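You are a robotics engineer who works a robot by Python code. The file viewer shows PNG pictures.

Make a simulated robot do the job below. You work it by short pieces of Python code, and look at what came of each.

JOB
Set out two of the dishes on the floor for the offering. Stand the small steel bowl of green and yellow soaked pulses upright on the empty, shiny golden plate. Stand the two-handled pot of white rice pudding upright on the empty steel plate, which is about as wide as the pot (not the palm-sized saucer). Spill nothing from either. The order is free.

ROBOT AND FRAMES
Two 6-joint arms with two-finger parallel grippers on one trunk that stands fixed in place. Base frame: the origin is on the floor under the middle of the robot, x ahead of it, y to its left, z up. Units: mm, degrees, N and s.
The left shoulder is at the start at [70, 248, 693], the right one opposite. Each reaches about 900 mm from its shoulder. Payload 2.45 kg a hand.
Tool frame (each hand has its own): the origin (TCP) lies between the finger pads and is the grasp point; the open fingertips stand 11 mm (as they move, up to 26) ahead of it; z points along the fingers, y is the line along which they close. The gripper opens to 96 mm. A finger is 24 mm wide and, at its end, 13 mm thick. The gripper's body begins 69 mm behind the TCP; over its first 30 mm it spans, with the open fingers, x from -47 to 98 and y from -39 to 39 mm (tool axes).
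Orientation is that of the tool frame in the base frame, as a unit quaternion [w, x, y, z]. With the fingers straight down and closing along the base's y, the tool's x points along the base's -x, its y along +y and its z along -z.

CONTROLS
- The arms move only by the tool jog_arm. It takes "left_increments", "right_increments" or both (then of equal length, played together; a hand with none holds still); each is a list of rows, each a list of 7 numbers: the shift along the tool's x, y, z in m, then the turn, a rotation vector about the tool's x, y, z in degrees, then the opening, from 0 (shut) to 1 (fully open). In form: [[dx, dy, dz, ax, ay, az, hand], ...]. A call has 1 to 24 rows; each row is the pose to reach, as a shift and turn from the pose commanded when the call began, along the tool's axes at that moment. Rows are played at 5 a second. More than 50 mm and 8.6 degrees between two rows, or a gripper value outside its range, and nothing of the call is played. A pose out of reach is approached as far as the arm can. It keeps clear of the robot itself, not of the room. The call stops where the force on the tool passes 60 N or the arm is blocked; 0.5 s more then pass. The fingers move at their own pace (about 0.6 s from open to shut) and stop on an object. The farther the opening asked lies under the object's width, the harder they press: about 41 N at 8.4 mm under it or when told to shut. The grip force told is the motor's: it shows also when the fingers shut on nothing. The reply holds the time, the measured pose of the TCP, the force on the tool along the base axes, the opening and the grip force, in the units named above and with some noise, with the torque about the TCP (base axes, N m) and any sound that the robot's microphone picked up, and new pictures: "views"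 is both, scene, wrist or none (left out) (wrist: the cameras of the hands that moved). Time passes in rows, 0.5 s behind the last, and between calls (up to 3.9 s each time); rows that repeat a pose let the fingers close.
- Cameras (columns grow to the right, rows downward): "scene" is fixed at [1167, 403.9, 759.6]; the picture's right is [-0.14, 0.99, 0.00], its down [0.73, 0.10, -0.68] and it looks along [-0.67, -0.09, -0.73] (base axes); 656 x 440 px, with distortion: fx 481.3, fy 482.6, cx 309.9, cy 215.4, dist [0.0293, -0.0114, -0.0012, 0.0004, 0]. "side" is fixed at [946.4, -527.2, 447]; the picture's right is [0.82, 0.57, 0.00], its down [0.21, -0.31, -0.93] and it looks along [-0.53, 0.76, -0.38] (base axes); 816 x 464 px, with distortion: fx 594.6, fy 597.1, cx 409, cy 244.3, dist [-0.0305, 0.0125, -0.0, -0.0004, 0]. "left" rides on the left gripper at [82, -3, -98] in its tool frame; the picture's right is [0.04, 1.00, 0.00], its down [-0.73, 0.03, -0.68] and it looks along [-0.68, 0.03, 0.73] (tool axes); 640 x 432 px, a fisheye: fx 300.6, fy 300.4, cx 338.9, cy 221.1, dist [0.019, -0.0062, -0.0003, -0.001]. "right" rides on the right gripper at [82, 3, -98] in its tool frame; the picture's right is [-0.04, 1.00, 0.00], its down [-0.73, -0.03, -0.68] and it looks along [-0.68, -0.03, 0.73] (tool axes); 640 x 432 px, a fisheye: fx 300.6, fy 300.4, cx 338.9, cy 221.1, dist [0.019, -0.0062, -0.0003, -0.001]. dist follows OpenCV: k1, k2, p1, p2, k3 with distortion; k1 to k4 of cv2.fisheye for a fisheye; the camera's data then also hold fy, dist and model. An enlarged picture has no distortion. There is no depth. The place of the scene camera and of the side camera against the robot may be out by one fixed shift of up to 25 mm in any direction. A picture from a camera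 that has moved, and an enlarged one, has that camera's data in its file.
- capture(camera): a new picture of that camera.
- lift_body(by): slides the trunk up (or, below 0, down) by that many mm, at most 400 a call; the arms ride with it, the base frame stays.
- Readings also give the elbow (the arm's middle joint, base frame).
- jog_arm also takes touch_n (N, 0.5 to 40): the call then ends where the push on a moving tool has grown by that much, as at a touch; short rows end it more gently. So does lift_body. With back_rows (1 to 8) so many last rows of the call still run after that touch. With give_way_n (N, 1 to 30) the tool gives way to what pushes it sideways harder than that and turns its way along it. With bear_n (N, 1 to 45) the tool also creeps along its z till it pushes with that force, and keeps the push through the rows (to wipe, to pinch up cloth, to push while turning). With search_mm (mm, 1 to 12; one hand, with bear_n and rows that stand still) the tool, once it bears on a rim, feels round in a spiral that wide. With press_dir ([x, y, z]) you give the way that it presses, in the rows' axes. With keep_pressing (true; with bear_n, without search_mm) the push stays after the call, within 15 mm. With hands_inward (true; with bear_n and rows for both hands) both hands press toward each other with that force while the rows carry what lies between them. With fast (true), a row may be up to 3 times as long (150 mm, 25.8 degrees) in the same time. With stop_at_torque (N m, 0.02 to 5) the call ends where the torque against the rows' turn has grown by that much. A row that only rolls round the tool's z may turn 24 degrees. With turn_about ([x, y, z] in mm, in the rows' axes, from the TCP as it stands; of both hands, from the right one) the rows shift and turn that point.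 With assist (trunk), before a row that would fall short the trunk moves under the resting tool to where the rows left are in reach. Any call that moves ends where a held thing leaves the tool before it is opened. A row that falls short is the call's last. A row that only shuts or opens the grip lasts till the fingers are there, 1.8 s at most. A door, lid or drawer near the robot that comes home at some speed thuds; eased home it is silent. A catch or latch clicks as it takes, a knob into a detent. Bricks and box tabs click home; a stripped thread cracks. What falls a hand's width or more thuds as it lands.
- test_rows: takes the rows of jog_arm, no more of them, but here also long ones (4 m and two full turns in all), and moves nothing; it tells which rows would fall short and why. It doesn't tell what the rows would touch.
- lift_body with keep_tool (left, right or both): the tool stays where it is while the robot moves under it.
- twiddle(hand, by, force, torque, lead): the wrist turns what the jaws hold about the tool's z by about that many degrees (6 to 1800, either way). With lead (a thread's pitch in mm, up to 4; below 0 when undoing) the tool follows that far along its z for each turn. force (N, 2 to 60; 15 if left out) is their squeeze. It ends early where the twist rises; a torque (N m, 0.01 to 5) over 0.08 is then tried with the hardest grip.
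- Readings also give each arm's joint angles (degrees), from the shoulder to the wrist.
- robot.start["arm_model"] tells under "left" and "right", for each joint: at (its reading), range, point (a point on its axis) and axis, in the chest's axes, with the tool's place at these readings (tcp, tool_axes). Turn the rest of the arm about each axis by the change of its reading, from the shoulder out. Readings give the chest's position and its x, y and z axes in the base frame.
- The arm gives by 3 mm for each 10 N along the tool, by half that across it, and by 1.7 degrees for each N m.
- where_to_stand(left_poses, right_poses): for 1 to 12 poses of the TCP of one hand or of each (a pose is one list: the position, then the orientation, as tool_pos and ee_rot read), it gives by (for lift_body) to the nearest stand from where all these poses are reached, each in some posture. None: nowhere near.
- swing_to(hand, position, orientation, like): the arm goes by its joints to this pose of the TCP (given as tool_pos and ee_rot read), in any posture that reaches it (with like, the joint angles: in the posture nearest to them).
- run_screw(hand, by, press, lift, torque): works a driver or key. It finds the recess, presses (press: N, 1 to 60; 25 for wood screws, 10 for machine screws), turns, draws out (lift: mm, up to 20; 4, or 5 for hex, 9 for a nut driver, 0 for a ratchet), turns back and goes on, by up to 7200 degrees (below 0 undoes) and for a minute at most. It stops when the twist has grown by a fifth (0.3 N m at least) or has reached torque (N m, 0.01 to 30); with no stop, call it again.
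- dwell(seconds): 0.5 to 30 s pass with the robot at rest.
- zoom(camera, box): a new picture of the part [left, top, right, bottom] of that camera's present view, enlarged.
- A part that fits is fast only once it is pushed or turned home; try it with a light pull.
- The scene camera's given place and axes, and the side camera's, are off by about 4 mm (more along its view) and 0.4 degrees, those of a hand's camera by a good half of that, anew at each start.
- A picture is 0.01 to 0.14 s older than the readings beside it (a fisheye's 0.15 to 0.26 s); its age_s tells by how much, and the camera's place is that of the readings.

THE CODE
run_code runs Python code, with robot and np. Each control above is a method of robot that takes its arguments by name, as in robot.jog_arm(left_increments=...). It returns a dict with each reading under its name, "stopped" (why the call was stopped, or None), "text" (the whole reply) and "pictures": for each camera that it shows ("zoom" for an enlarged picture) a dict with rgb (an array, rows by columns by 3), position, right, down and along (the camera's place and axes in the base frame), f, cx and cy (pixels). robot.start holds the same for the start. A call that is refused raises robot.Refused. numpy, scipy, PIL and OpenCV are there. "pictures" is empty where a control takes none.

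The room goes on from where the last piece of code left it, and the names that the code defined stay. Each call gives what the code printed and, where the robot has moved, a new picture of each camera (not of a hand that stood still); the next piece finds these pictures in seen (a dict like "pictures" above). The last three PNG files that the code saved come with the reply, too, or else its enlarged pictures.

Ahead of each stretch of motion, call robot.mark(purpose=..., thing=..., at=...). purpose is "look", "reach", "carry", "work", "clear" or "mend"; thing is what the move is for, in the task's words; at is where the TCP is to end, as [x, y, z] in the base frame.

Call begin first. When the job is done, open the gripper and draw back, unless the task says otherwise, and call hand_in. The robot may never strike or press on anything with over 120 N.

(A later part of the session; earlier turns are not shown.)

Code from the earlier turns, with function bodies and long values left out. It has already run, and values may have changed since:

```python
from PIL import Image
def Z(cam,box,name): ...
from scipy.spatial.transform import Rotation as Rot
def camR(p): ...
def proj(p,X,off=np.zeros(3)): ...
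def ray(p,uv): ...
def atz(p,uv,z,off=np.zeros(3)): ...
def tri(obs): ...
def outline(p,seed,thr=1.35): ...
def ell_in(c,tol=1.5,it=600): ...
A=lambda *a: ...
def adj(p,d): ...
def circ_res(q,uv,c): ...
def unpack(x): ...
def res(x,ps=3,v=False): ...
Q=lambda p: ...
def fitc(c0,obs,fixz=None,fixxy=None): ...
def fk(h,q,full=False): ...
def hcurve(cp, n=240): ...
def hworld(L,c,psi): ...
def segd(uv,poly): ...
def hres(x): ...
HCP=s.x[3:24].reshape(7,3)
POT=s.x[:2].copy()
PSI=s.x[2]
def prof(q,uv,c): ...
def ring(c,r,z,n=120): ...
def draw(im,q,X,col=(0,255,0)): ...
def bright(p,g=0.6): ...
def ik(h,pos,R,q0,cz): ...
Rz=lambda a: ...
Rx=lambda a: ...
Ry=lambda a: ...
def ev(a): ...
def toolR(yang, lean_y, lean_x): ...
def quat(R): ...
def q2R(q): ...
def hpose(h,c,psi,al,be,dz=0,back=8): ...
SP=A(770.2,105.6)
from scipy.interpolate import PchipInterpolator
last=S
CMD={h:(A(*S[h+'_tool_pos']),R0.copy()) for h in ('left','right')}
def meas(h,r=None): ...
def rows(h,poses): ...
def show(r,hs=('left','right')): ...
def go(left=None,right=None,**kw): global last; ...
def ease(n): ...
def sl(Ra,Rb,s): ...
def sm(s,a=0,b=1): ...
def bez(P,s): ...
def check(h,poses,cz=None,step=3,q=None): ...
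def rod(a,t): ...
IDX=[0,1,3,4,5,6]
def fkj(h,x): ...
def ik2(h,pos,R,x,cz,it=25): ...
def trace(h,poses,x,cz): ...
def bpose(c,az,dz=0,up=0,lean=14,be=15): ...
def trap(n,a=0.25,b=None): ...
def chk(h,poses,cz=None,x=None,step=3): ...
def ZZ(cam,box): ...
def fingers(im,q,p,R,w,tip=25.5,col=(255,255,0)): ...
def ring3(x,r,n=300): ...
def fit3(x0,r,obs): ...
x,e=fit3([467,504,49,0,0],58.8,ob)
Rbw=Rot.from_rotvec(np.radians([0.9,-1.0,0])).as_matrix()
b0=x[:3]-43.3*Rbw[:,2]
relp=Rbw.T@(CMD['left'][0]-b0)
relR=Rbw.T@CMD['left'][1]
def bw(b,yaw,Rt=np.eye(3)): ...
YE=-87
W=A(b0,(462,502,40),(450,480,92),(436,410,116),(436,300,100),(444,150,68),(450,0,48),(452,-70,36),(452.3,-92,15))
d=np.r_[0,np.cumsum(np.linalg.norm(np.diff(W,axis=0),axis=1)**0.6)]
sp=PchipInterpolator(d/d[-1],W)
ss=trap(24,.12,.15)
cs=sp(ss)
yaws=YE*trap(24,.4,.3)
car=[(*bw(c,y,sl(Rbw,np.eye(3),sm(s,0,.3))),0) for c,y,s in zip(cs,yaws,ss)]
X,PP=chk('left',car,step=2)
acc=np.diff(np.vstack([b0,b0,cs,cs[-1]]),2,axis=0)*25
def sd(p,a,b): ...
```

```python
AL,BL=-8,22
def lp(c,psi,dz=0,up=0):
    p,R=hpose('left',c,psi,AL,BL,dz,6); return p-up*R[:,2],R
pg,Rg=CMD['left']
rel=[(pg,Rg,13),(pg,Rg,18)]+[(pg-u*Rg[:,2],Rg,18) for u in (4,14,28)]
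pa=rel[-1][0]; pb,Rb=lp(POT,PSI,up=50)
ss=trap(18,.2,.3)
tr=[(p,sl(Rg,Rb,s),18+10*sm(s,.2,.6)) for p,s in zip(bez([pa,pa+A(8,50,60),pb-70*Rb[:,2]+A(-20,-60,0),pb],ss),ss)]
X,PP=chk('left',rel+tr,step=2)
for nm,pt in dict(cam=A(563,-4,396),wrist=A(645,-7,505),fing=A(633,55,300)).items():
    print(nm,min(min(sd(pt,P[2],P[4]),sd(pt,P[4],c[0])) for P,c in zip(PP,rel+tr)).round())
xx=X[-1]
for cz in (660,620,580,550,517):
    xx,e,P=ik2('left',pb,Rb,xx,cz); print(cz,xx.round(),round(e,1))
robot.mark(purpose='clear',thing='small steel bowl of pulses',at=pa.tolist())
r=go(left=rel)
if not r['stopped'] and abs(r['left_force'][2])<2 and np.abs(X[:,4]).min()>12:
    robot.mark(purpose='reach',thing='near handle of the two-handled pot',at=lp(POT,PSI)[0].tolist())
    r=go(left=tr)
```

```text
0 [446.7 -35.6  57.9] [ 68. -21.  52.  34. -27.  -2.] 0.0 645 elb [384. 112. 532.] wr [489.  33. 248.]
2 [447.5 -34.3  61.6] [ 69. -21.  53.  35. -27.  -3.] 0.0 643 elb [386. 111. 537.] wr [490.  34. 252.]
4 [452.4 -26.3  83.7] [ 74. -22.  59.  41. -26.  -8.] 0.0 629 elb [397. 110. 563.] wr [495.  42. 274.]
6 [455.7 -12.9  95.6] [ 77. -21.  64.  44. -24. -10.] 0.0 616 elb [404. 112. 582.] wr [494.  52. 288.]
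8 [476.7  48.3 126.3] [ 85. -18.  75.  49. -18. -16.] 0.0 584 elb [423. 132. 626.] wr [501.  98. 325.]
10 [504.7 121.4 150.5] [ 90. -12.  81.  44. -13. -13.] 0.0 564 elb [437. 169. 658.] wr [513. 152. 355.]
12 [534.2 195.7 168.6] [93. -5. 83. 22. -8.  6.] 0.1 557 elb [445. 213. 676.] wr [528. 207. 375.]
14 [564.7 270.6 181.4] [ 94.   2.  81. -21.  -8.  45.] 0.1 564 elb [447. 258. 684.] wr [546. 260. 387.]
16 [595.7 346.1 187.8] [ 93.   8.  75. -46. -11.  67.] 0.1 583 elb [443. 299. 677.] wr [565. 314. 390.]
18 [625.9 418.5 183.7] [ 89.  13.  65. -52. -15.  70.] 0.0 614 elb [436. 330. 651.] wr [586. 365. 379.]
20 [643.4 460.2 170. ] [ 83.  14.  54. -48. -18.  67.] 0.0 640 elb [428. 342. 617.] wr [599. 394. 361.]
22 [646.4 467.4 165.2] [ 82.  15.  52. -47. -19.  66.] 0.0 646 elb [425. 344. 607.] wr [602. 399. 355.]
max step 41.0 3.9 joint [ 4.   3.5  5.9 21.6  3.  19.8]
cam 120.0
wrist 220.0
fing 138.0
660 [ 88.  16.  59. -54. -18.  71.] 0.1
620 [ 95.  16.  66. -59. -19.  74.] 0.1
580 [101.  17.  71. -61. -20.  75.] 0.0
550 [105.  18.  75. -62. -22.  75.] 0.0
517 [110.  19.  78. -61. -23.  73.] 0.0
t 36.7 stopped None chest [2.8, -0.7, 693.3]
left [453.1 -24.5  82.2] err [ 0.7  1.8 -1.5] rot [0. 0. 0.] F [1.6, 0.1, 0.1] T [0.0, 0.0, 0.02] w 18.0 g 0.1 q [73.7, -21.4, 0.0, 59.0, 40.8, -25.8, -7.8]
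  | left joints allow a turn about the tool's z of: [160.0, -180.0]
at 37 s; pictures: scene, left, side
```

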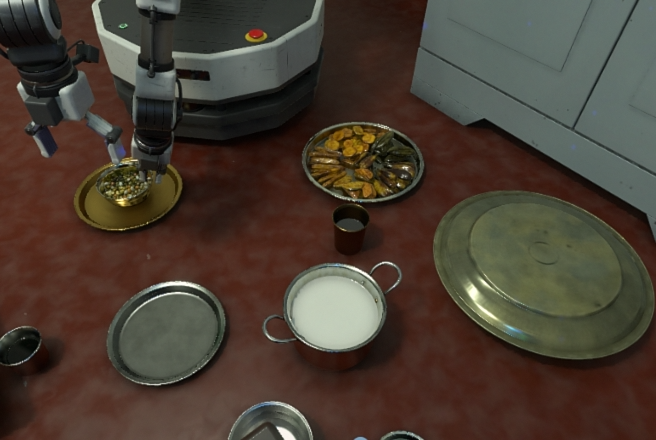

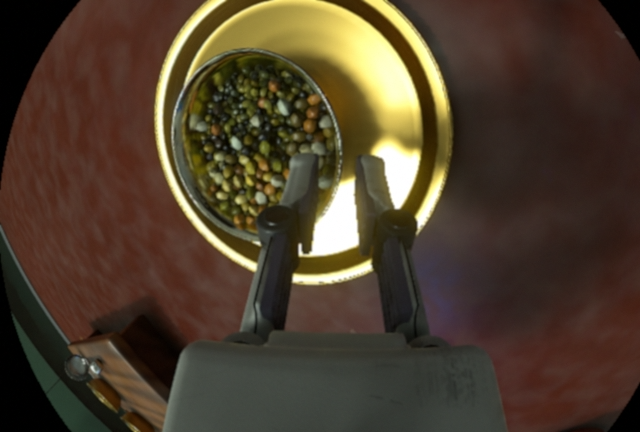

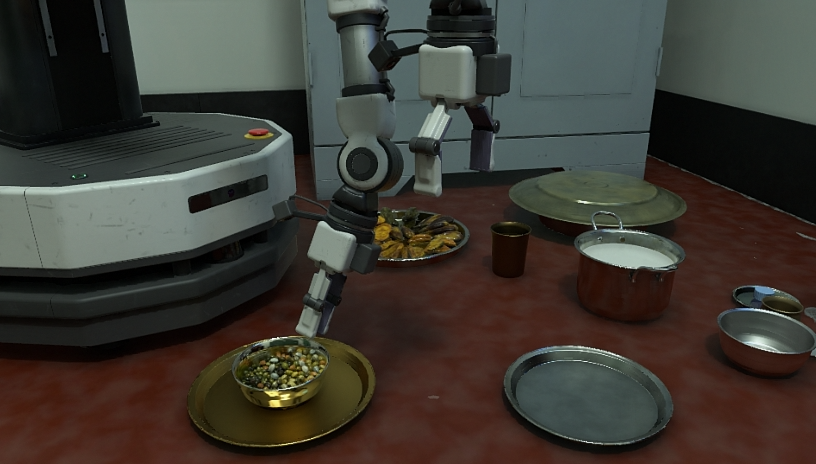

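```python
CMD['left']=(meas('left')[0],CMD['left'][1]); pa=CMD['left'][0]
tr=[(p,sl(Rg,Rb,s**1.8),18+10*sm(s,.2,.6)) for p,s in zip(bez([pa,pa+A(0,70,55),pb-70*Rb[:,2]+A(-20,-60,0),pb],ss),ss)]
X,PP=chk('left',tr,step=2)
cl=min(min(sd(A(563,-4,396),P[2],P[4]),sd(A(563,-4,396),P[4],c[0])) for P,c in zip(PP,tr)); print(cl)
if np.abs(X[:,4]).min()>12 and cl>112:
    robot.mark(purpose='reach',thing='near handle of the two-handled pot',at=lp(POT,PSI)[0].tolist())
    r=go(left=tr)
```

```text
0 [453.1 -22.3  83.8] [ 74. -21.  60.  41. -26.  -8.] 0.0 628 elb [399. 113. 564.] wr [495.  46. 274.]
2 [461.2  17.8 106.3] [ 80. -18.  68.  48. -25. -17.] 0.0 606 elb [415. 131. 595.] wr [502.  85. 297.]
4 [485.5  89.7 134.2] [ 85. -12.  75.  48. -24. -23.] 0.0 584 elb [434. 172. 629.] wr [519. 150. 329.]
6 [514.2 162.8 155.8] [ 89.  -5.  78.  40. -22. -20.] 0.0 575 elb [444. 218. 654.] wr [536. 211. 356.]
8 [545.1 236.4 172.5] [ 92.   2.  78.  26. -18.  -9.] 0.0 575 elb [446. 262. 671.] wr [552. 266. 377.]
10 [577.2 310.5 183.7] [ 93.   8.  75.   5. -15.  10.] 0.0 584 elb [443. 300. 677.] wr [567. 315. 390.]
12 [610.1 384.9 186.8] [ 91.  12.  68. -23. -15.  38.] 0.0 604 elb [438. 328. 665.] wr [583. 359. 390.]
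14 [636.7 444.9 177. ] [ 86.  14.  58. -42. -17.  59.] 0.0 631 elb [431. 342. 633.] wr [596. 389. 372.]
16 [646.  466.4 165.9] [ 82.  15.  52. -47. -18.  65.] 0.1 645 elb [426. 344. 609.] wr [601. 399. 356.]
17 [646.4 467.4 165.2] [ 82.  15.  52. -47. -19.  65.] 0.0 646 elb [425. 344. 607.] wr [602. 399. 355.]
max step 40.8 5.8 joint [ 3.3  3.5  5.2 14.3  1.7 14.5]
123.70817777737832
t 40.6 stopped None chest [3.3, 0.2, 692.2]
left [645.7 464.9 164.7] err [-0.7 -2.5 -0.5] rot [-0.1  0.5  0.3] F [-0.3, 0.4, 0.3] T [0.0, -0.03, 0.01] w 27.8 g 0.0 q [82.1, 14.7, 0.0, 52.2, -47.3, -18.6, 65.8]
  | left joints allow a turn about the tool's z of: [240.0, -100.0]
at 41 s; pictures: scene, left, side
```

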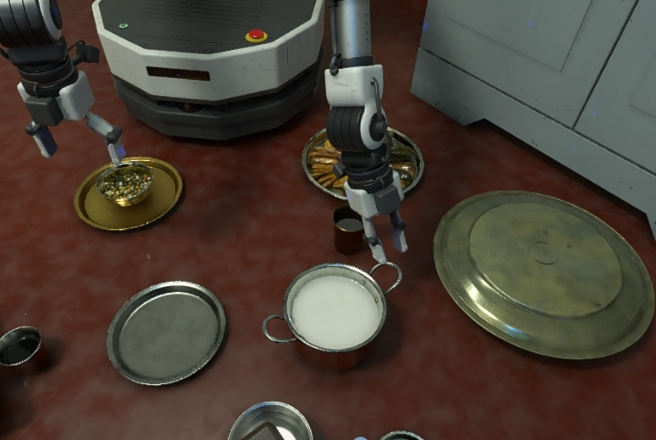

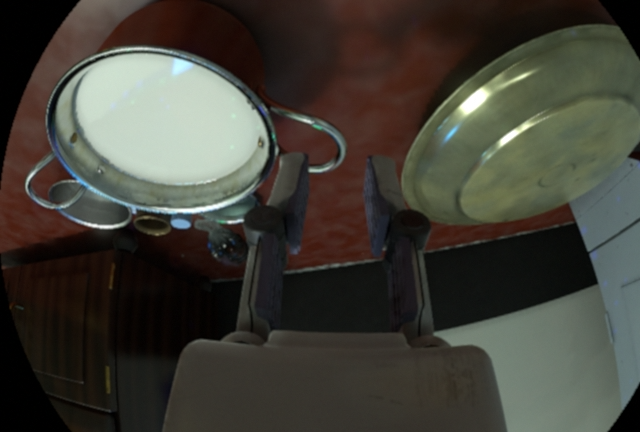

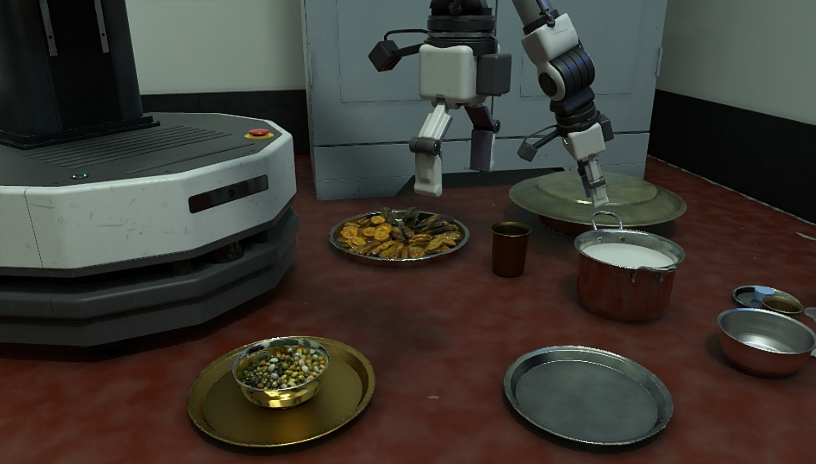

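```python
C1=A(668,260); PS1=85; PS2=79
def drag(s):
    c=POT+(C1-POT)*sm(s,0.0,1.0)**1.25+A(14,-2)*np.sin(np.pi*s)**2
    psi=PSI+(PS1-PSI)*sm(s,0,.6)-4*np.sin(np.pi*sm(s,.3,1))**2
    return c,psi
path=[(*drag(s),0) for s in np.linspace(0,1,21)]+[(C1+(SP-C1)*s,PS1+(PS2-PS1)*s,32) for s in np.linspace(0,1,8)]+[(SP,PS2,3)]
x0L=np.array(last['left_joint angles'])[IDX]
for cz in (522,):
  for al in (-25,-20,-15,-8,0,15,25):
    for be in (14,18,22,26):
        X,er,PP=trace('left',[hpose('left',c,ps,al,be,dz,6) for c,ps,dz in path],x0L,cz)
        print(cz,al,be,'err',er.max().round(1),'|q6|min',np.abs(X[:,4]).min().round(1),'q5',X[:,3].min().round(),X[:,3].max().round(),'dmax',np.linalg.norm(PP[:,4]-PP[:,1],axis=1).max().round())
for be in (14,16,18,20):
    X,er,PP=trace('right',[hpose('right',c,ps,72,be,dz,5) for c,ps,dz in path[20:]],[83,-21,55,120,-53,-68],522)
    print('right',be,er.max().round(1),'q2',X[:,1].round(1),'dmax',np.linalg.norm(PP[:,4]-PP[:,1],axis=1).max().round())
```

```text
522 -25 14 err 195.3 |q6|min 23.7 q5 -69.0 -31.0 dmax 690.0
522 -25 18 err 0.2 |q6|min 19.1 q5 -85.0 -36.0 dmax 685.0
522 -25 22 err 0.1 |q6|min 15.3 q5 -104.0 -43.0 dmax 674.0
522 -25 26 err 0.1 |q6|min 13.0 q5 -123.0 -52.0 dmax 663.0
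522 -20 14 err 189.3 |q6|min 20.3 q5 -59.0 -25.0 dmax 690.0
522 -20 18 err 0.1 |q6|min 16.2 q5 -77.0 -28.0 dmax 684.0
522 -20 22 err 0.2 |q6|min 11.7 q5 -101.0 -34.0 dmax 672.0
522 -20 26 err 0.2 |q6|min 8.2 q5 -126.0 -42.0 dmax 662.0
522 -15 14 err 148.0 |q6|min 17.8 q5 -45.0 -18.0 dmax 690.0
522 -15 18 err 0.2 |q6|min 12.7 q5 -62.0 -20.0 dmax 683.0
522 -15 22 err 0.2 |q6|min 8.8 q5 -94.0 -24.0 dmax 672.0
522 -15 26 err 0.1 |q6|min 4.6 q5 -131.0 -30.0 dmax 661.0
522 -8 14 err 7.5 |q6|min 17.1 q5 -30.0 -5.0 dmax 690.0
522 -8 18 err 0.2 |q6|min 10.5 q5 -40.0 -2.0 dmax 685.0
522 -8 22 err 0.2 |q6|min 4.3 q5 -54.0 3.0 dmax 673.0
522 -8 26 err 0.3 |q6|min 0.5 q5 -154.0 17.0 dmax 662.0
522 0 14 err 49.8 |q6|min 20.7 q5 -19.0 9.0 dmax 690.0
522 0 18 err 0.2 |q6|min 14.3 q5 -30.0 14.0 dmax 688.0
522 0 22 err 0.1 |q6|min 8.6 q5 -50.0 30.0 dmax 677.0
522 0 26 err 0.2 |q6|min 5.0 q5 -80.0 79.0 dmax 666.0
522 15 14 err 274.2 |q6|min 17.9 q5 19.0 30.0 dmax 690.0
522 15 18 err 44.8 |q6|min 11.0 q5 21.0 37.0 dmax 690.0
522 15 22 err 0.2 |q6|min 4.9 q5 -153.0 -126.0 dmax 689.0
522 15 26 err 0.2 |q6|min 4.6 q5 -145.0 -37.0 dmax 678.0
522 25 14 err 501.0 |q6|min 21.8 q5 -149.0 -42.0 dmax 690.0
522 25 18 err 216.9 |q6|min 17.0 q5 -149.0 -114.0 dmax 690.0
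522 25 22 err 76.4 |q6|min 14.2 q5 -146.0 -90.0 dmax 690.0
522 25 26 err 9.0 |q6|min 14.6 q5 -139.0 -63.0 dmax 690.0
right 14 0.2 q2 [-19.1 -20.2 -17.9 -15.6 -13.3 -11.1  -9.   -6.9  -4.9  -4.7] dmax 682.0
right 16 0.1 q2 [-19.7 -20.8 -18.4 -16.1 -13.8 -11.6  -9.4  -7.3  -5.2  -5. ] dmax 677.0
right 18 0.1 q2 [-20.2 -21.4 -19.  -16.6 -14.3 -12.1  -9.8  -7.7  -5.6  -5.4] dmax 672.0
right 20 0.0 q2 [-20.8 -22.  -19.6 -17.2 -14.9 -12.6 -10.3  -8.2  -6.1  -5.8] dmax 667.0
at 41 s; pictures: none, as the robot has not moved
```

```python
AL,BL=-22,22
robot.mark(purpose='reach',thing='near handle of the two-handled pot',at=lp(POT,PSI)[0].tolist())
r=robot.lift_body(by=-172,keep_tool='left'); last=r; show(r); print(r['trunk travel left (down, up)'])
for h in CMD: CMD[h]=meas(h)
```

```text
t 43.8 stopped None chest [2.8, 0.3, 521.1]
left [645.9 465.  166.4] err [-0.5 -2.4  1.2] rot [-0.2  0.4  0. ] F [-0.6, -0.4, -0.2] T [-0.01, -0.02, 0.01] w 27.8 g 0.0 q [109.5, 18.4, 0.0, 78.0, -61.4, -23.4, 73.8]
right [643.   -8.4 125.6] err [  -2.    -1.4 -171.9] rot [-0.1  0.1  0.1] F [-0.5, 0.5, -0.2] T [0.02, 0.0, -0.03] w 95.9 g 0.2 q [96.7, -23.7, 0.0, 50.2, 3.7, -45.8, 21.0]
[-5.0, 835.0]
at 44 s; pictures: scene, right, side
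```

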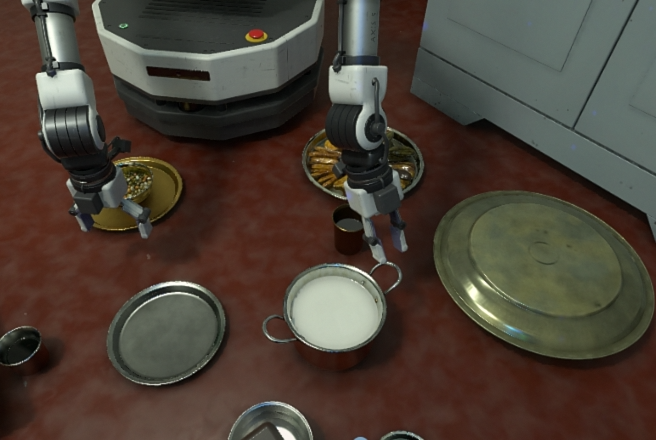

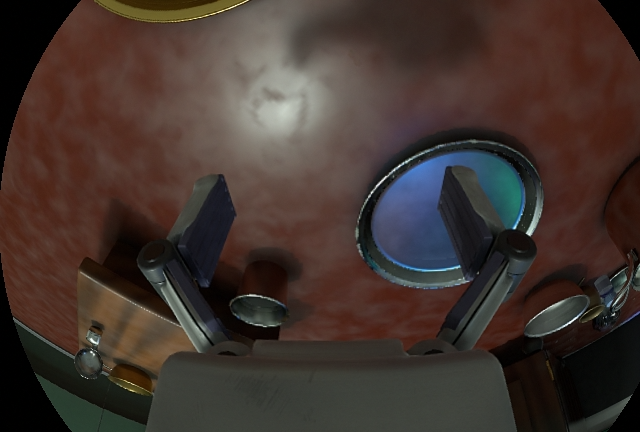

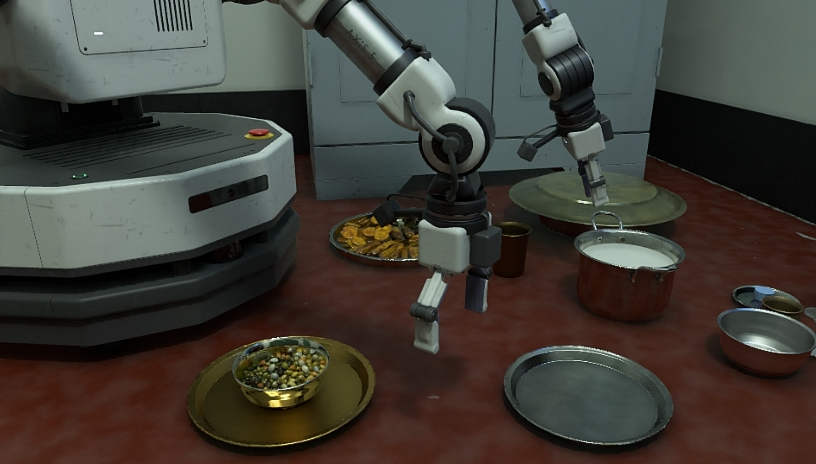

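```python
pa,Ra=CMD['left']; pb,Rb=lp(POT,PSI,up=32)
ss=trap(6,.4)
r=go(left=[(pa+(pb-pa)*s,sl(Ra,Rb,s),28) for s in ss])
HL=hcurve(HCP)
def potdraw(im,q,c,psi,dz=0):
    draw(im,q,ring(c,83.8,98.8+dz))
    for a in (0,180): draw(im,q,hworld(HL,c,psi+a)+[0,0,dz],(0,255,255))
za=ZZ('left',[230,100,440,280]); zb=ZZ('side',[570,180,650,250]); zc=ZZ('scene',[345,225,425,305])
pm,Rm=meas('left')
for nm,q in (('a',za),('b',zb),('c',zc)):
    im=bright(q,.8); potdraw(im,q,POT,PSI); fingers(im,q,pm,Rm,27.8); Image.fromarray(im).save(nm+'.png')
```

```text
t 45.3 stopped None chest [2.9, 0.3, 521.1]
left [656.2 468.6 145.8] err [ 0.8  1.8 -0.7] rot [ 0.1 -0.1  0.1] F [0.4, -0.1, 0.3] T [0.04, -0.05, -0.01] w 27.8 g 0.0 q [101.5, 12.5, 0.0, 66.1, -57.9, -37.3, 69.3]
  | left joints allow a turn about the tool's z of: [240.0, -100.0]
at 45 s; pictures: scene, left, side, a.png, b.png, c.png
```

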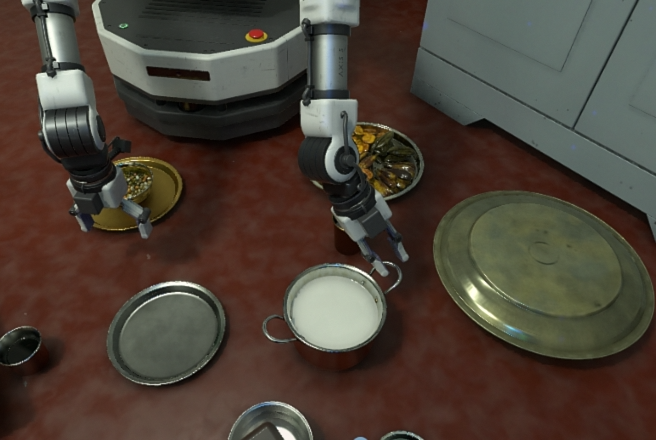

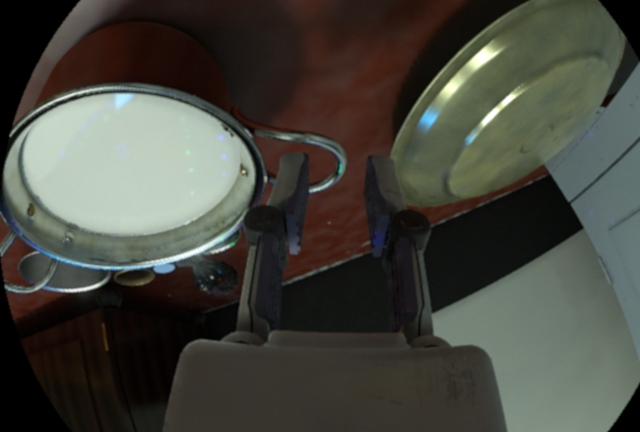

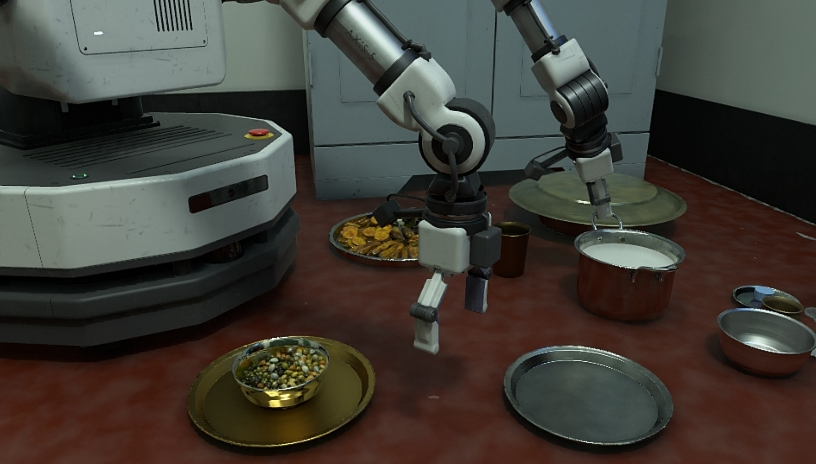

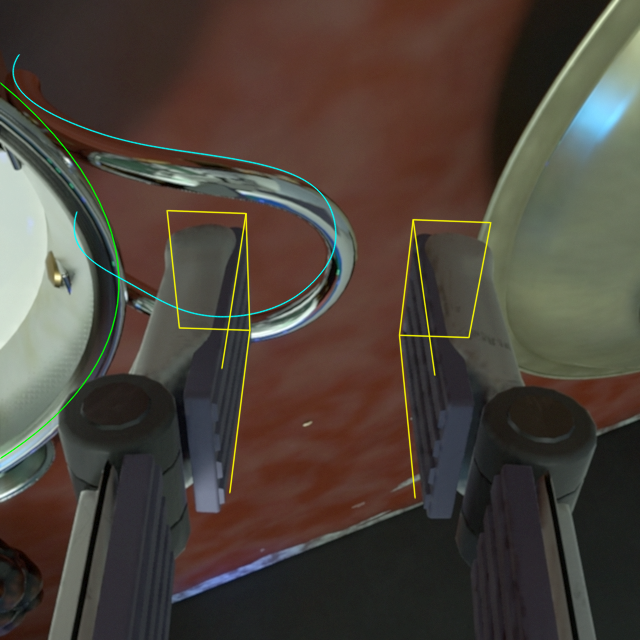

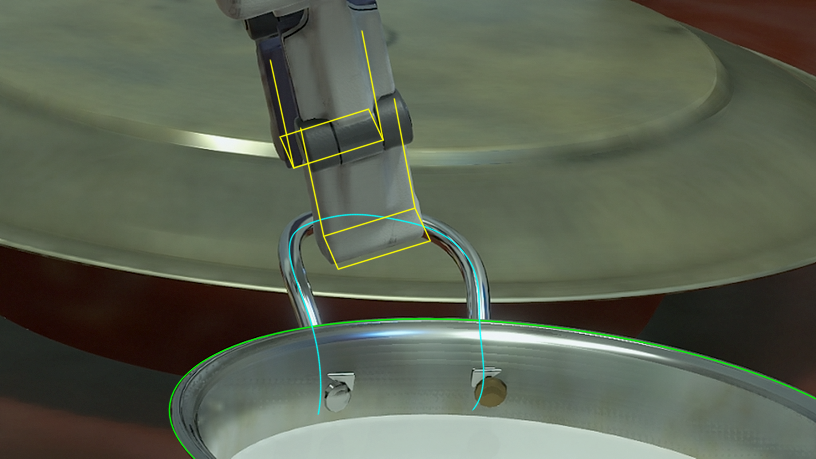

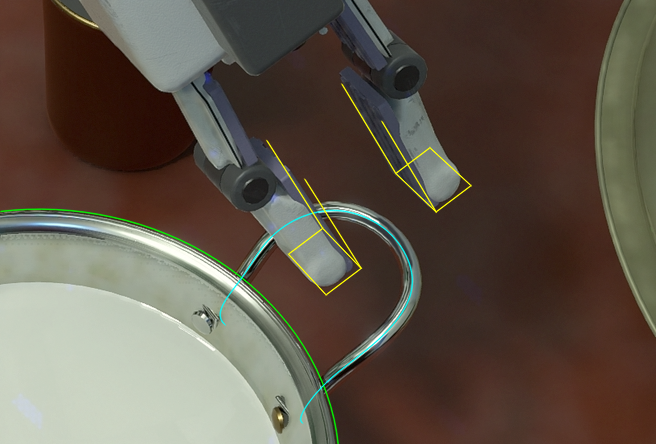

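```python
CMD['left']=(meas('left')[0],CMD['left'][1]); pa,Ra=CMD['left']
pb=lp(POT,PSI)[0]+1.5*Ra[:,1]
r=go(left=[(pa+(pb-pa)*s,Ra,28) for s in trap(7,.3)],touch_n=4)
if not r['stopped']:
    r=go(left=[(pb,Ra,o) for o in (20,13,0,0)])
za=ZZ('left',[230,100,440,280]); zb=ZZ('side',[560,180,700,330]); zc=ZZ('scene',[250,235,425,380])
for nm,q in (('a',za),('b',zb),('c',zc)):
    im=bright(q,.8); 
    if nm!='a': potdraw(im,q,POT,PSI)
    Image.fromarray(im).save(nm+'.png')
```

```text
t 47.1 stopped None chest [2.9, 0.3, 521.1]
left [656.7 484.1 120.7] err [-0.5  0.1  1.2] rot [ 0.1 -0.1  0.2] F [0.6, 1.0, -0.2] T [-0.01, -0.02, 0.04] w 27.8 g 0.1 q [97.2, 13.7, 0.0, 61.6, -57.2, -36.4, 67.7]
  | left joints allow a turn about the tool's z of: [240.0, -100.0]
t 48.5 stopped None chest [3.0, 0.4, 521.1]
left [657.1 485.2 119. ] err [-0.1  1.2 -0.5] rot [ 0.1 -0.1  0.7] F [4.5, -1.0, 0.1] T [0.1, -0.07, 0.3] w 11.0 g 40.6 q [97.0, 13.7, 0.0, 61.0, -56.4, -36.7, 67.3]
  | left joints allow a turn about the tool's z of: [240.0, -100.0]
at 49 s; pictures: scene, left, side, a.png, b.png, c.png
```

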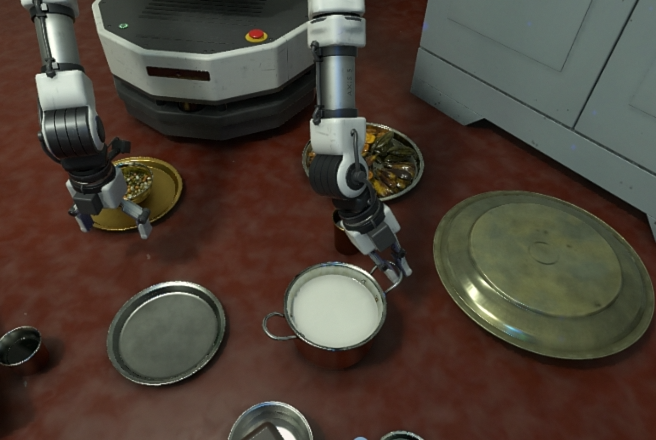

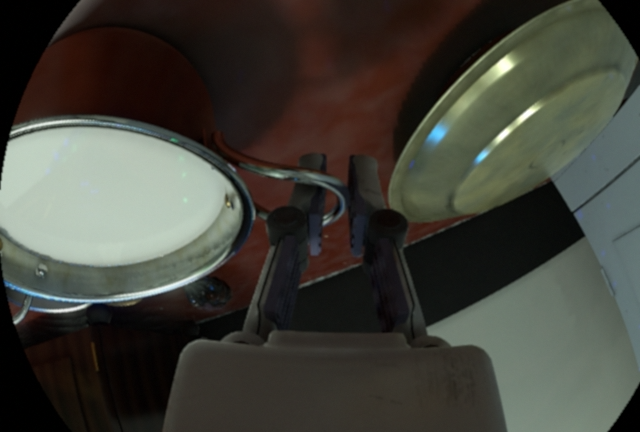

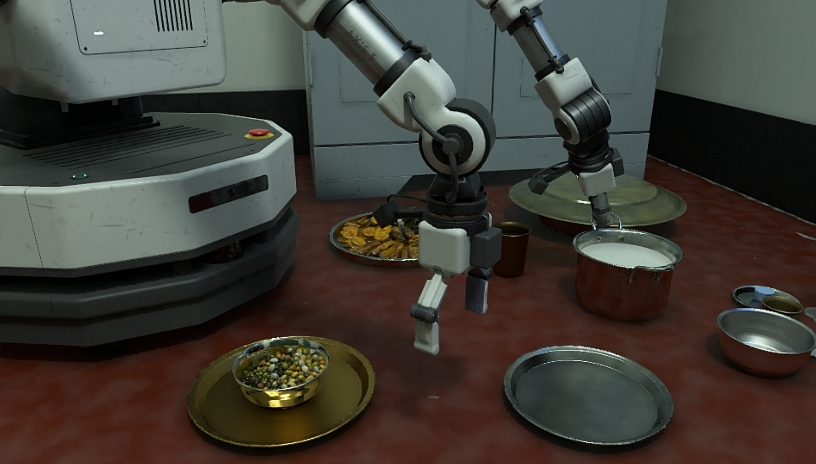

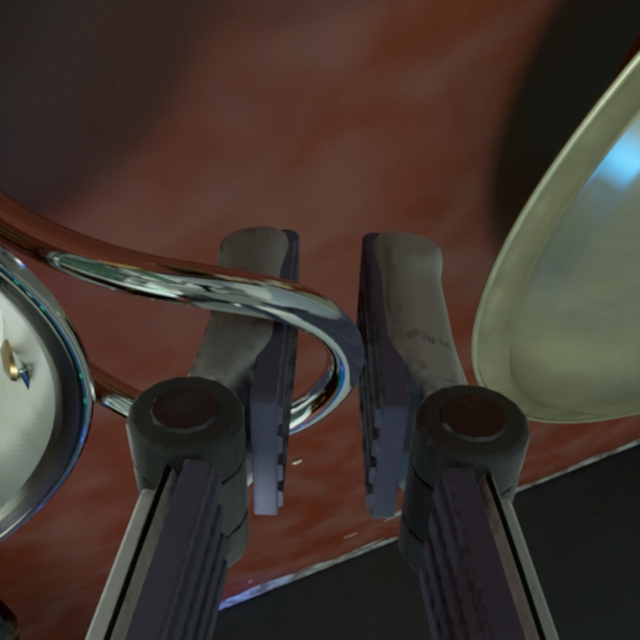

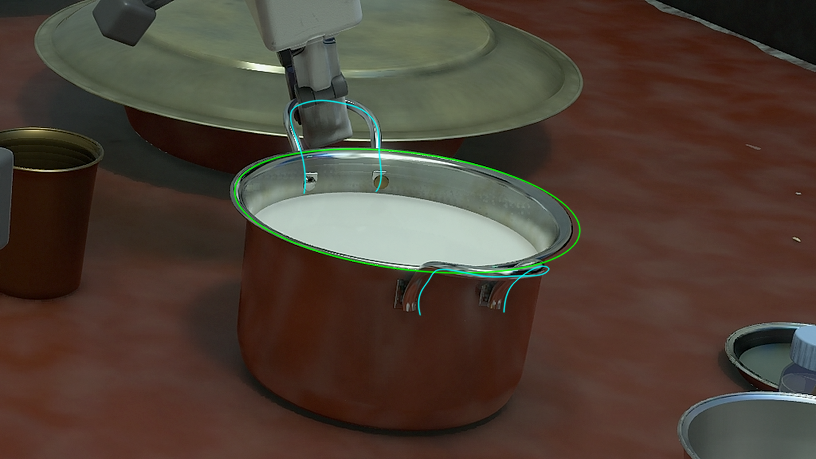

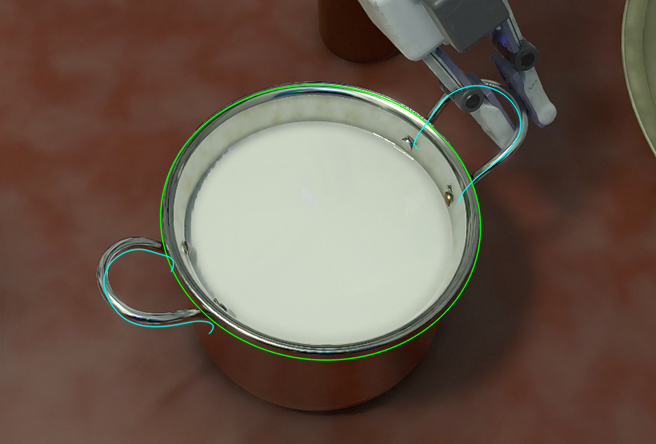

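```python
P0=A(729.5,390.3); PSI0=126.7; PS2=80
def attach(h,c,psi,dz=0):
    R=Rz(psi); return R.T@(CMD[h][0]-A(c[0],c[1],dz)),R.T@CMD[h][1]
REL={'left':attach('left',P0,PSI0)}
def held(h,c,psi,dz=0):
    R=Rz(psi); return A(c[0],c[1],dz)+R@REL[h][0],R@REL[h][1]
AR,BR=72,19
def rp(c,psi,up=0,dz=0):
    p,R=hpose('right',c,psi,AR,BR,dz,6); return p-up*R[:,2],R
CM=A(711,336); PSM=97
n=18; ss=trap(n,.3)
L=[(*held('left',P0+(CM-P0)*s,PSI0+(PSM-PSI0)*s),0) for s in ss]
pa,Ra=CMD['right']; pb,Rb=rp(C1,PS1,up=75)
Rr=[(pa+(pb-pa)*s**1.5,sl(Ra,Rb,s),96+(36-96)*sm(s,.1,.9)) for s in ss]
XL,_=chk('left',L,step=4); XR,_=chk('right',Rr,step=3)
t=robot.test_rows(left_increments=rows('left',L),right_increments=rows('right',Rr))['text']; print(t)
if 'every row' in t:
    robot.mark(purpose='carry',thing='two-handled pot of rice pudding (slide it into reach of both hands)',at=held('left',C1,PS1)[0].tolist())
    r=go(left=L,right=Rr)
    zb=ZZ('side',[535,190,700,345]); zc=ZZ('scene',[220,230,400,380])
    for nm,q in (('b',zb),('c',zc)):
        im=bright(q,.8); potdraw(im,q,CM,PSM); Image.fromarray(im).save(nm+'.png')
```

```text
0 [657.2 484.  119.5] [ 97.  14.  61. -56. -37.  66.] 0.0 625 elb [436. 337. 531.] wr [640. 380. 297.]
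4 [663.  480.5 119.5] [ 97.  14.  62. -59. -34.  64.] 0.1 621 elb [436. 337. 534.] wr [636. 378. 297.]
8 [674.3 472.3 119.5] [ 98.  14.  64. -64. -29.  61.] 0.1 616 elb [436. 337. 538.] wr [631. 376. 297.]
12 [687.  461.1 119.5] [ 99.  13.  65. -68. -24.  57.] 0.1 613 elb [436. 336. 541.] wr [629. 373. 297.]
16 [694.5 453.4 119.5] [ 99.  13.  65. -70. -21.  55.] 0.0 613 elb [436. 335. 541.] wr [628. 371. 297.]
17 [694.6 453.2 119.5] [ 99.  13.  65. -70. -21.  55.] 0.0 613 elb [436. 335. 541.] wr [628. 371. 297.]
max step 4.5 2.4 joint [0.2 0.1 0.6 1.3 1.3 1. ]
0 [643.   -8.4 125.6] [ 97. -24.  51.   4. -46.  21.] 0.0 648 elb [415. -97. 527.] wr [643.  -9. 332.]
3 [642.3  -5.5 126. ] [100. -22.  58.  16. -37.  11.] 0.0 632 elb [ 418. -106.  544.] wr [635. -33. 331.]
6 [639.4   7.3 128. ] [102. -19.  68.  57. -28. -25.] 0.1 604 elb [ 423. -123.  560.] wr [612. -75. 315.]
9 [635.   26.3 130.8] [100. -17.  75.  97. -35. -61.] 0.1 585 elb [ 429. -137.  552.] wr [ 587. -104.  284.]
12 [629.6  49.7 134.4] [ 96. -16.  76. 117. -51. -78.] 0.0 580 elb [ 432. -144.  522.] wr [ 561. -115.  238.]
15 [625.4  68.1 137.2] [ 91. -16.  75. 126. -62. -82.] 0.0 585 elb [ 431. -142.  492.] wr [ 543. -110.  202.]
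17 [624.9  70.2 137.5] [ 90. -16.  74. 126. -63. -83.] 0.0 586 elb [ 430. -141.  488.] wr [ 542. -109.  198.]
max step 8.5 6.0 joint [ 2.   1.   4.  15.6  5.4 14.2]
every row is in reach
t 53.0 stopped None chest [2.7, 0.1, 521.1]
left [694.8 454.3 119.6] err [0.2 1.1 0.1] rot [ 0.3 -0.1  0.9] F [1.9, 4.8, 0.4] T [0.14, -0.15, 0.45] w 11.0 g 40.7 q [98.5, 13.1, 0.0, 65.6, -72.3, -21.9, 57.6]
right [625.9  70.4 138.8] err [1.  0.2 1.3] rot [-0.1 -0.2 -0. ] F [0.7, 0.0, 0.0] T [0.0, 0.01, 0.0] w 35.0 g 0.1 q [90.3, -16.4, 0.0, 74.0, 126.3, -63.1, -82.7]
  | left joints allow a turn about the tool's z of: [230.0, -110.0]
  | right joints allow a turn about the tool's z of: [250.0, -90.0]
at 53 s; pictures: scene, right, left, side, b.png, c.png
```

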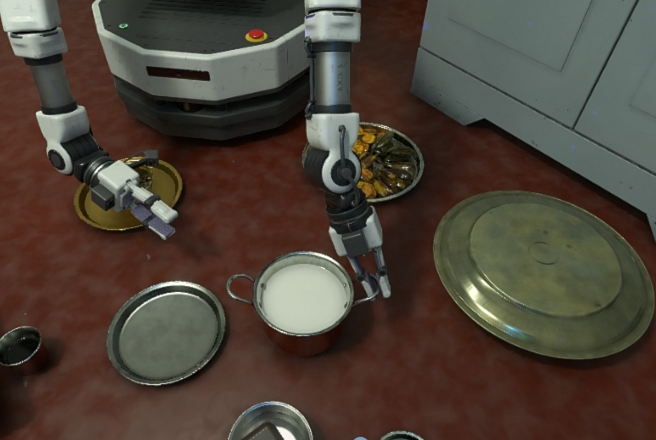

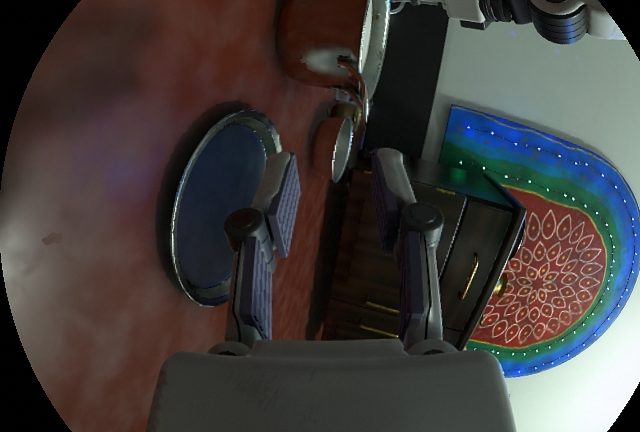

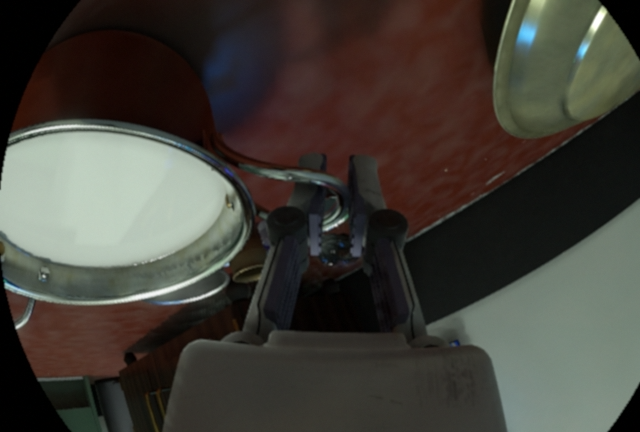

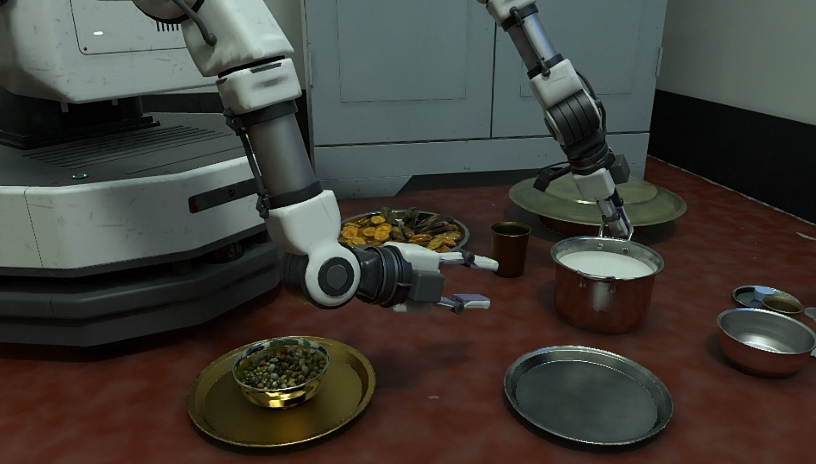

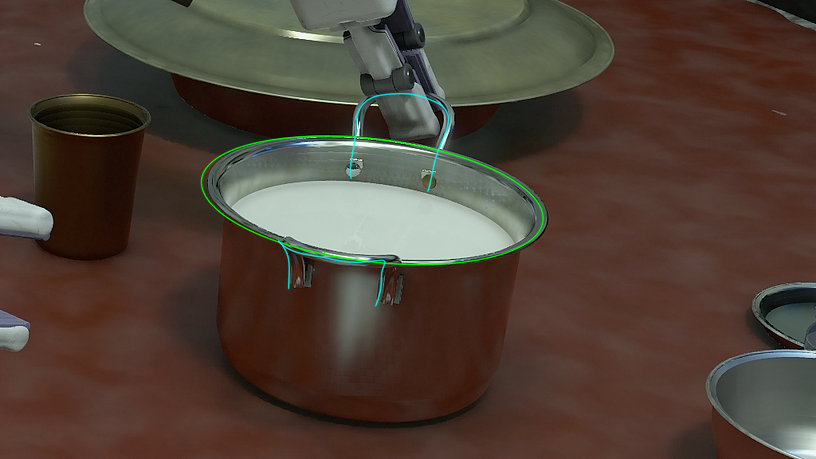

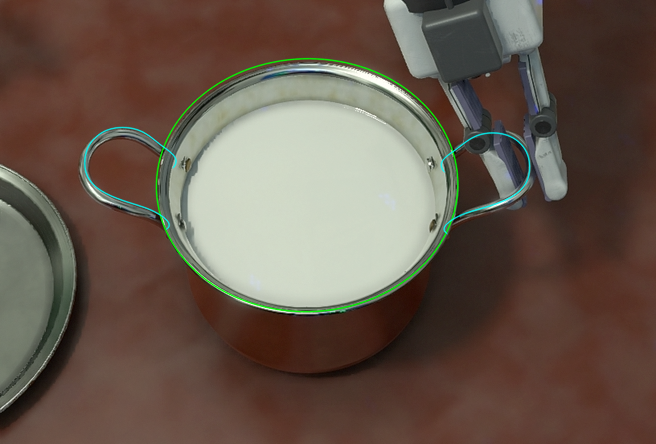

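```python
CE=A(663,260); PSE=83
ss=trap(14,.35)
L=[(*held('left',CM+(CE-CM)*s,PSM+(PSE-PSM)*s),0) for s in ss]
XL,_=chk('left',L,step=4)
r=go(left=L)
zb=ZZ('side',[490,200,660,355]); zc=ZZ('scene',[175,205,360,355]); za=ZZ('right',[250,60,450,260])
for nm,q in (('a',za),('b',zb),('c',zc)):
    im=bright(q,.8); potdraw(im,q,A(667,260),85); fingers(im,q,*meas('right'),35); Image.fromarray(im).save(nm+'.png')
```

```text
0 [694.5 452.9 119.5] [ 99.  13.  66. -71. -21.  55.] 0.2 612 elb [436. 335. 542.] wr [628. 371. 297.]
4 [689.2 432.8 119.5] [100.  12.  70. -79. -19.  62.] 0.0 600 elb [437. 327. 551.] wr [617. 356. 297.]
8 [680.8 399.6 119.5] [102.  10.  76. -95. -17.  74.] 0.0 581 elb [439. 313. 564.] wr [601. 331. 297.]
12 [675.5 378.  119.5] [ 103.    8.   79. -104.  -17.   83.] 0.0 570 elb [439. 302. 570.] wr [591. 315. 297.]
13 [675.4 377.7 119.5] [ 103.    8.   79. -105.  -17.   83.] 0.0 570 elb [439. 302. 570.] wr [591. 314. 297.]
max step 8.7 1.5 joint [0.5 0.6 1.7 3.9 0.7 3.3]
t 56.0 stopped None chest [2.8, -0.0, 521.1]
left [675.6 378.1 119.3] err [ 0.2  0.4 -0.2] rot [ 0.2 -0.2  0.9] F [4.4, 4.8, 0.4] T [-0.02, 0.11, 0.41] w 11.0 g 41.0 q [102.8, 7.9, 0.0, 79.7, -106.6, -17.4, 85.7]
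  | left joints allow a turn about the tool's z of: [260.0, -90.0]
at 56 s; pictures: scene, left, side, a.png, b.png, c.png
```

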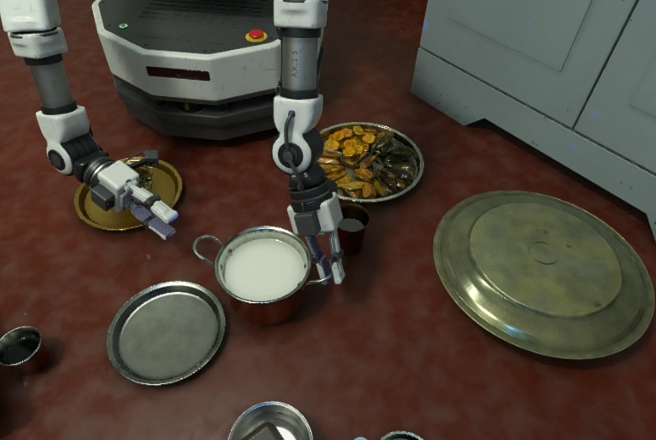

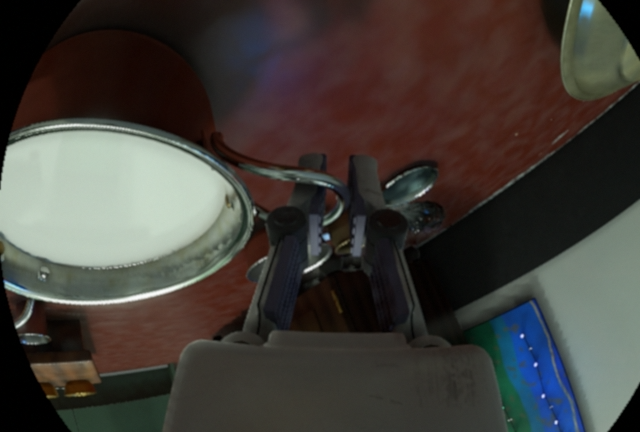

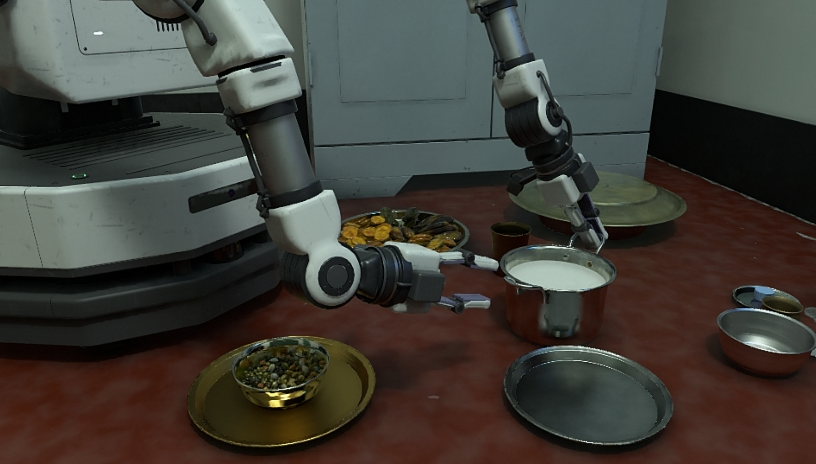

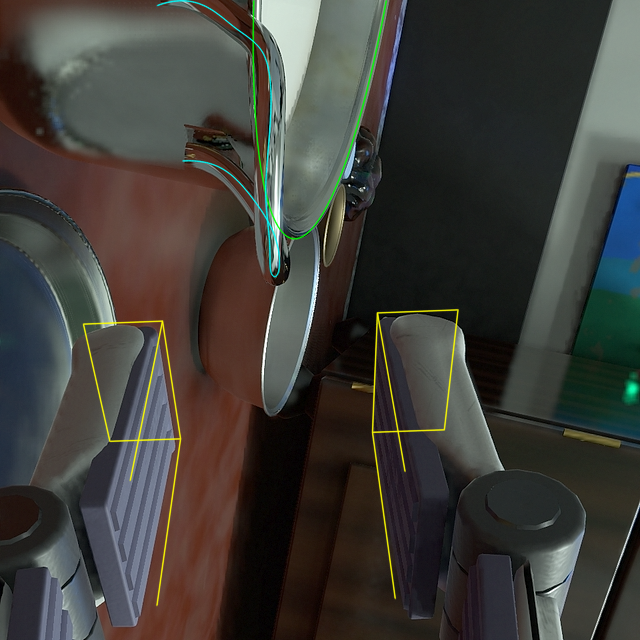

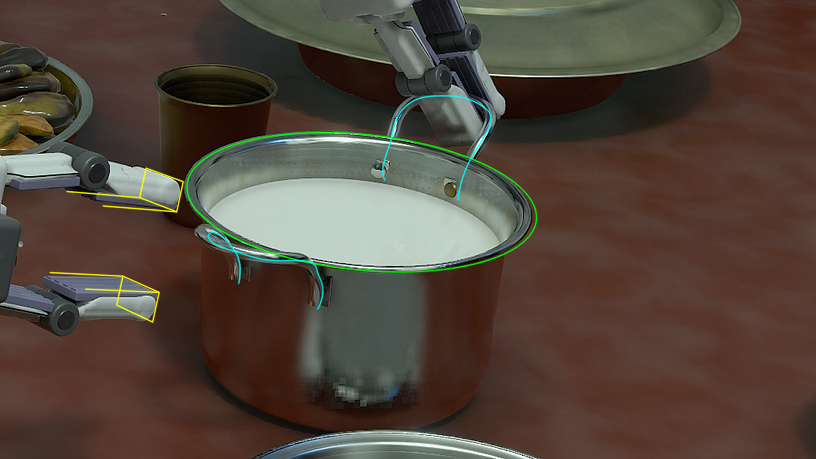

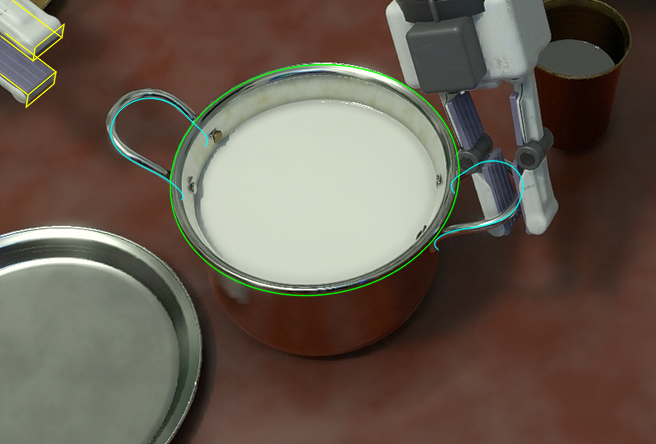

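```python
CN=A(665.5,260); PSN=84.3
CMD['right']=(meas('right')[0],CMD['right'][1]); pa,Ra=CMD['right']; pb,Rb=rp(CN,PSN,up=-2,dz=0.5)
Rr=[(pa+(pb-pa)*s,sl(Ra,Rb,s),35-9*sm(s,.3,1)) for s in trap(9,.35)]
XR,_=chk('right',Rr,step=4)
robot.mark(purpose='reach',thing='free handle of the two-handled pot',at=pb.tolist())
r=go(right=Rr,touch_n=5)
zb=ZZ('side',[485,250,575,320]); zc=ZZ('scene',[165,205,260,285]); za=ZZ('right',[250,100,450,300])
for nm,q in (('a',za),('b',zb),('c',zc)):
    im=bright(q,.8); Image.fromarray(im).save(nm+'.png')
```

```text
0 [626.5  71.5 138.2] [ 90. -17.  74. 126. -63. -82.] 0.0 588 elb [ 430. -141.  488.] wr [ 543. -108.  199.]
4 [641.2 109.5 125. ] [ 86. -19.  64. 127. -57. -79.] 0.0 616 elb [ 421. -123.  462.] wr [557. -69. 185.]
8 [651.9 137.1 115.5] [ 82. -21.  56. 126. -53. -75.] 0.0 637 elb [ 413. -113.  439.] wr [567. -41. 176.]
max step 12.8 0.1 joint [1.5 0.8 3.3 0.4 1.8 1.2]
t 59.7 stopped None chest [2.7, 0.1, 521.1]
right [652.7 137.  114.6] err [ 0.8 -0.1 -0.9] rot [-0.2  0.2  0. ] F [0.1, 0.4, 0.6] T [-0.01, 0.05, 0.04] w 25.3 g 0.1 q [82.1, -21.0, 0.0, 55.6, 126.0, -52.8, -75.4]
  | right joints allow a turn about the tool's z of: [240.0, -90.0]
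at 60 s; pictures: scene, right, side, a.png, b.png, c.png
```

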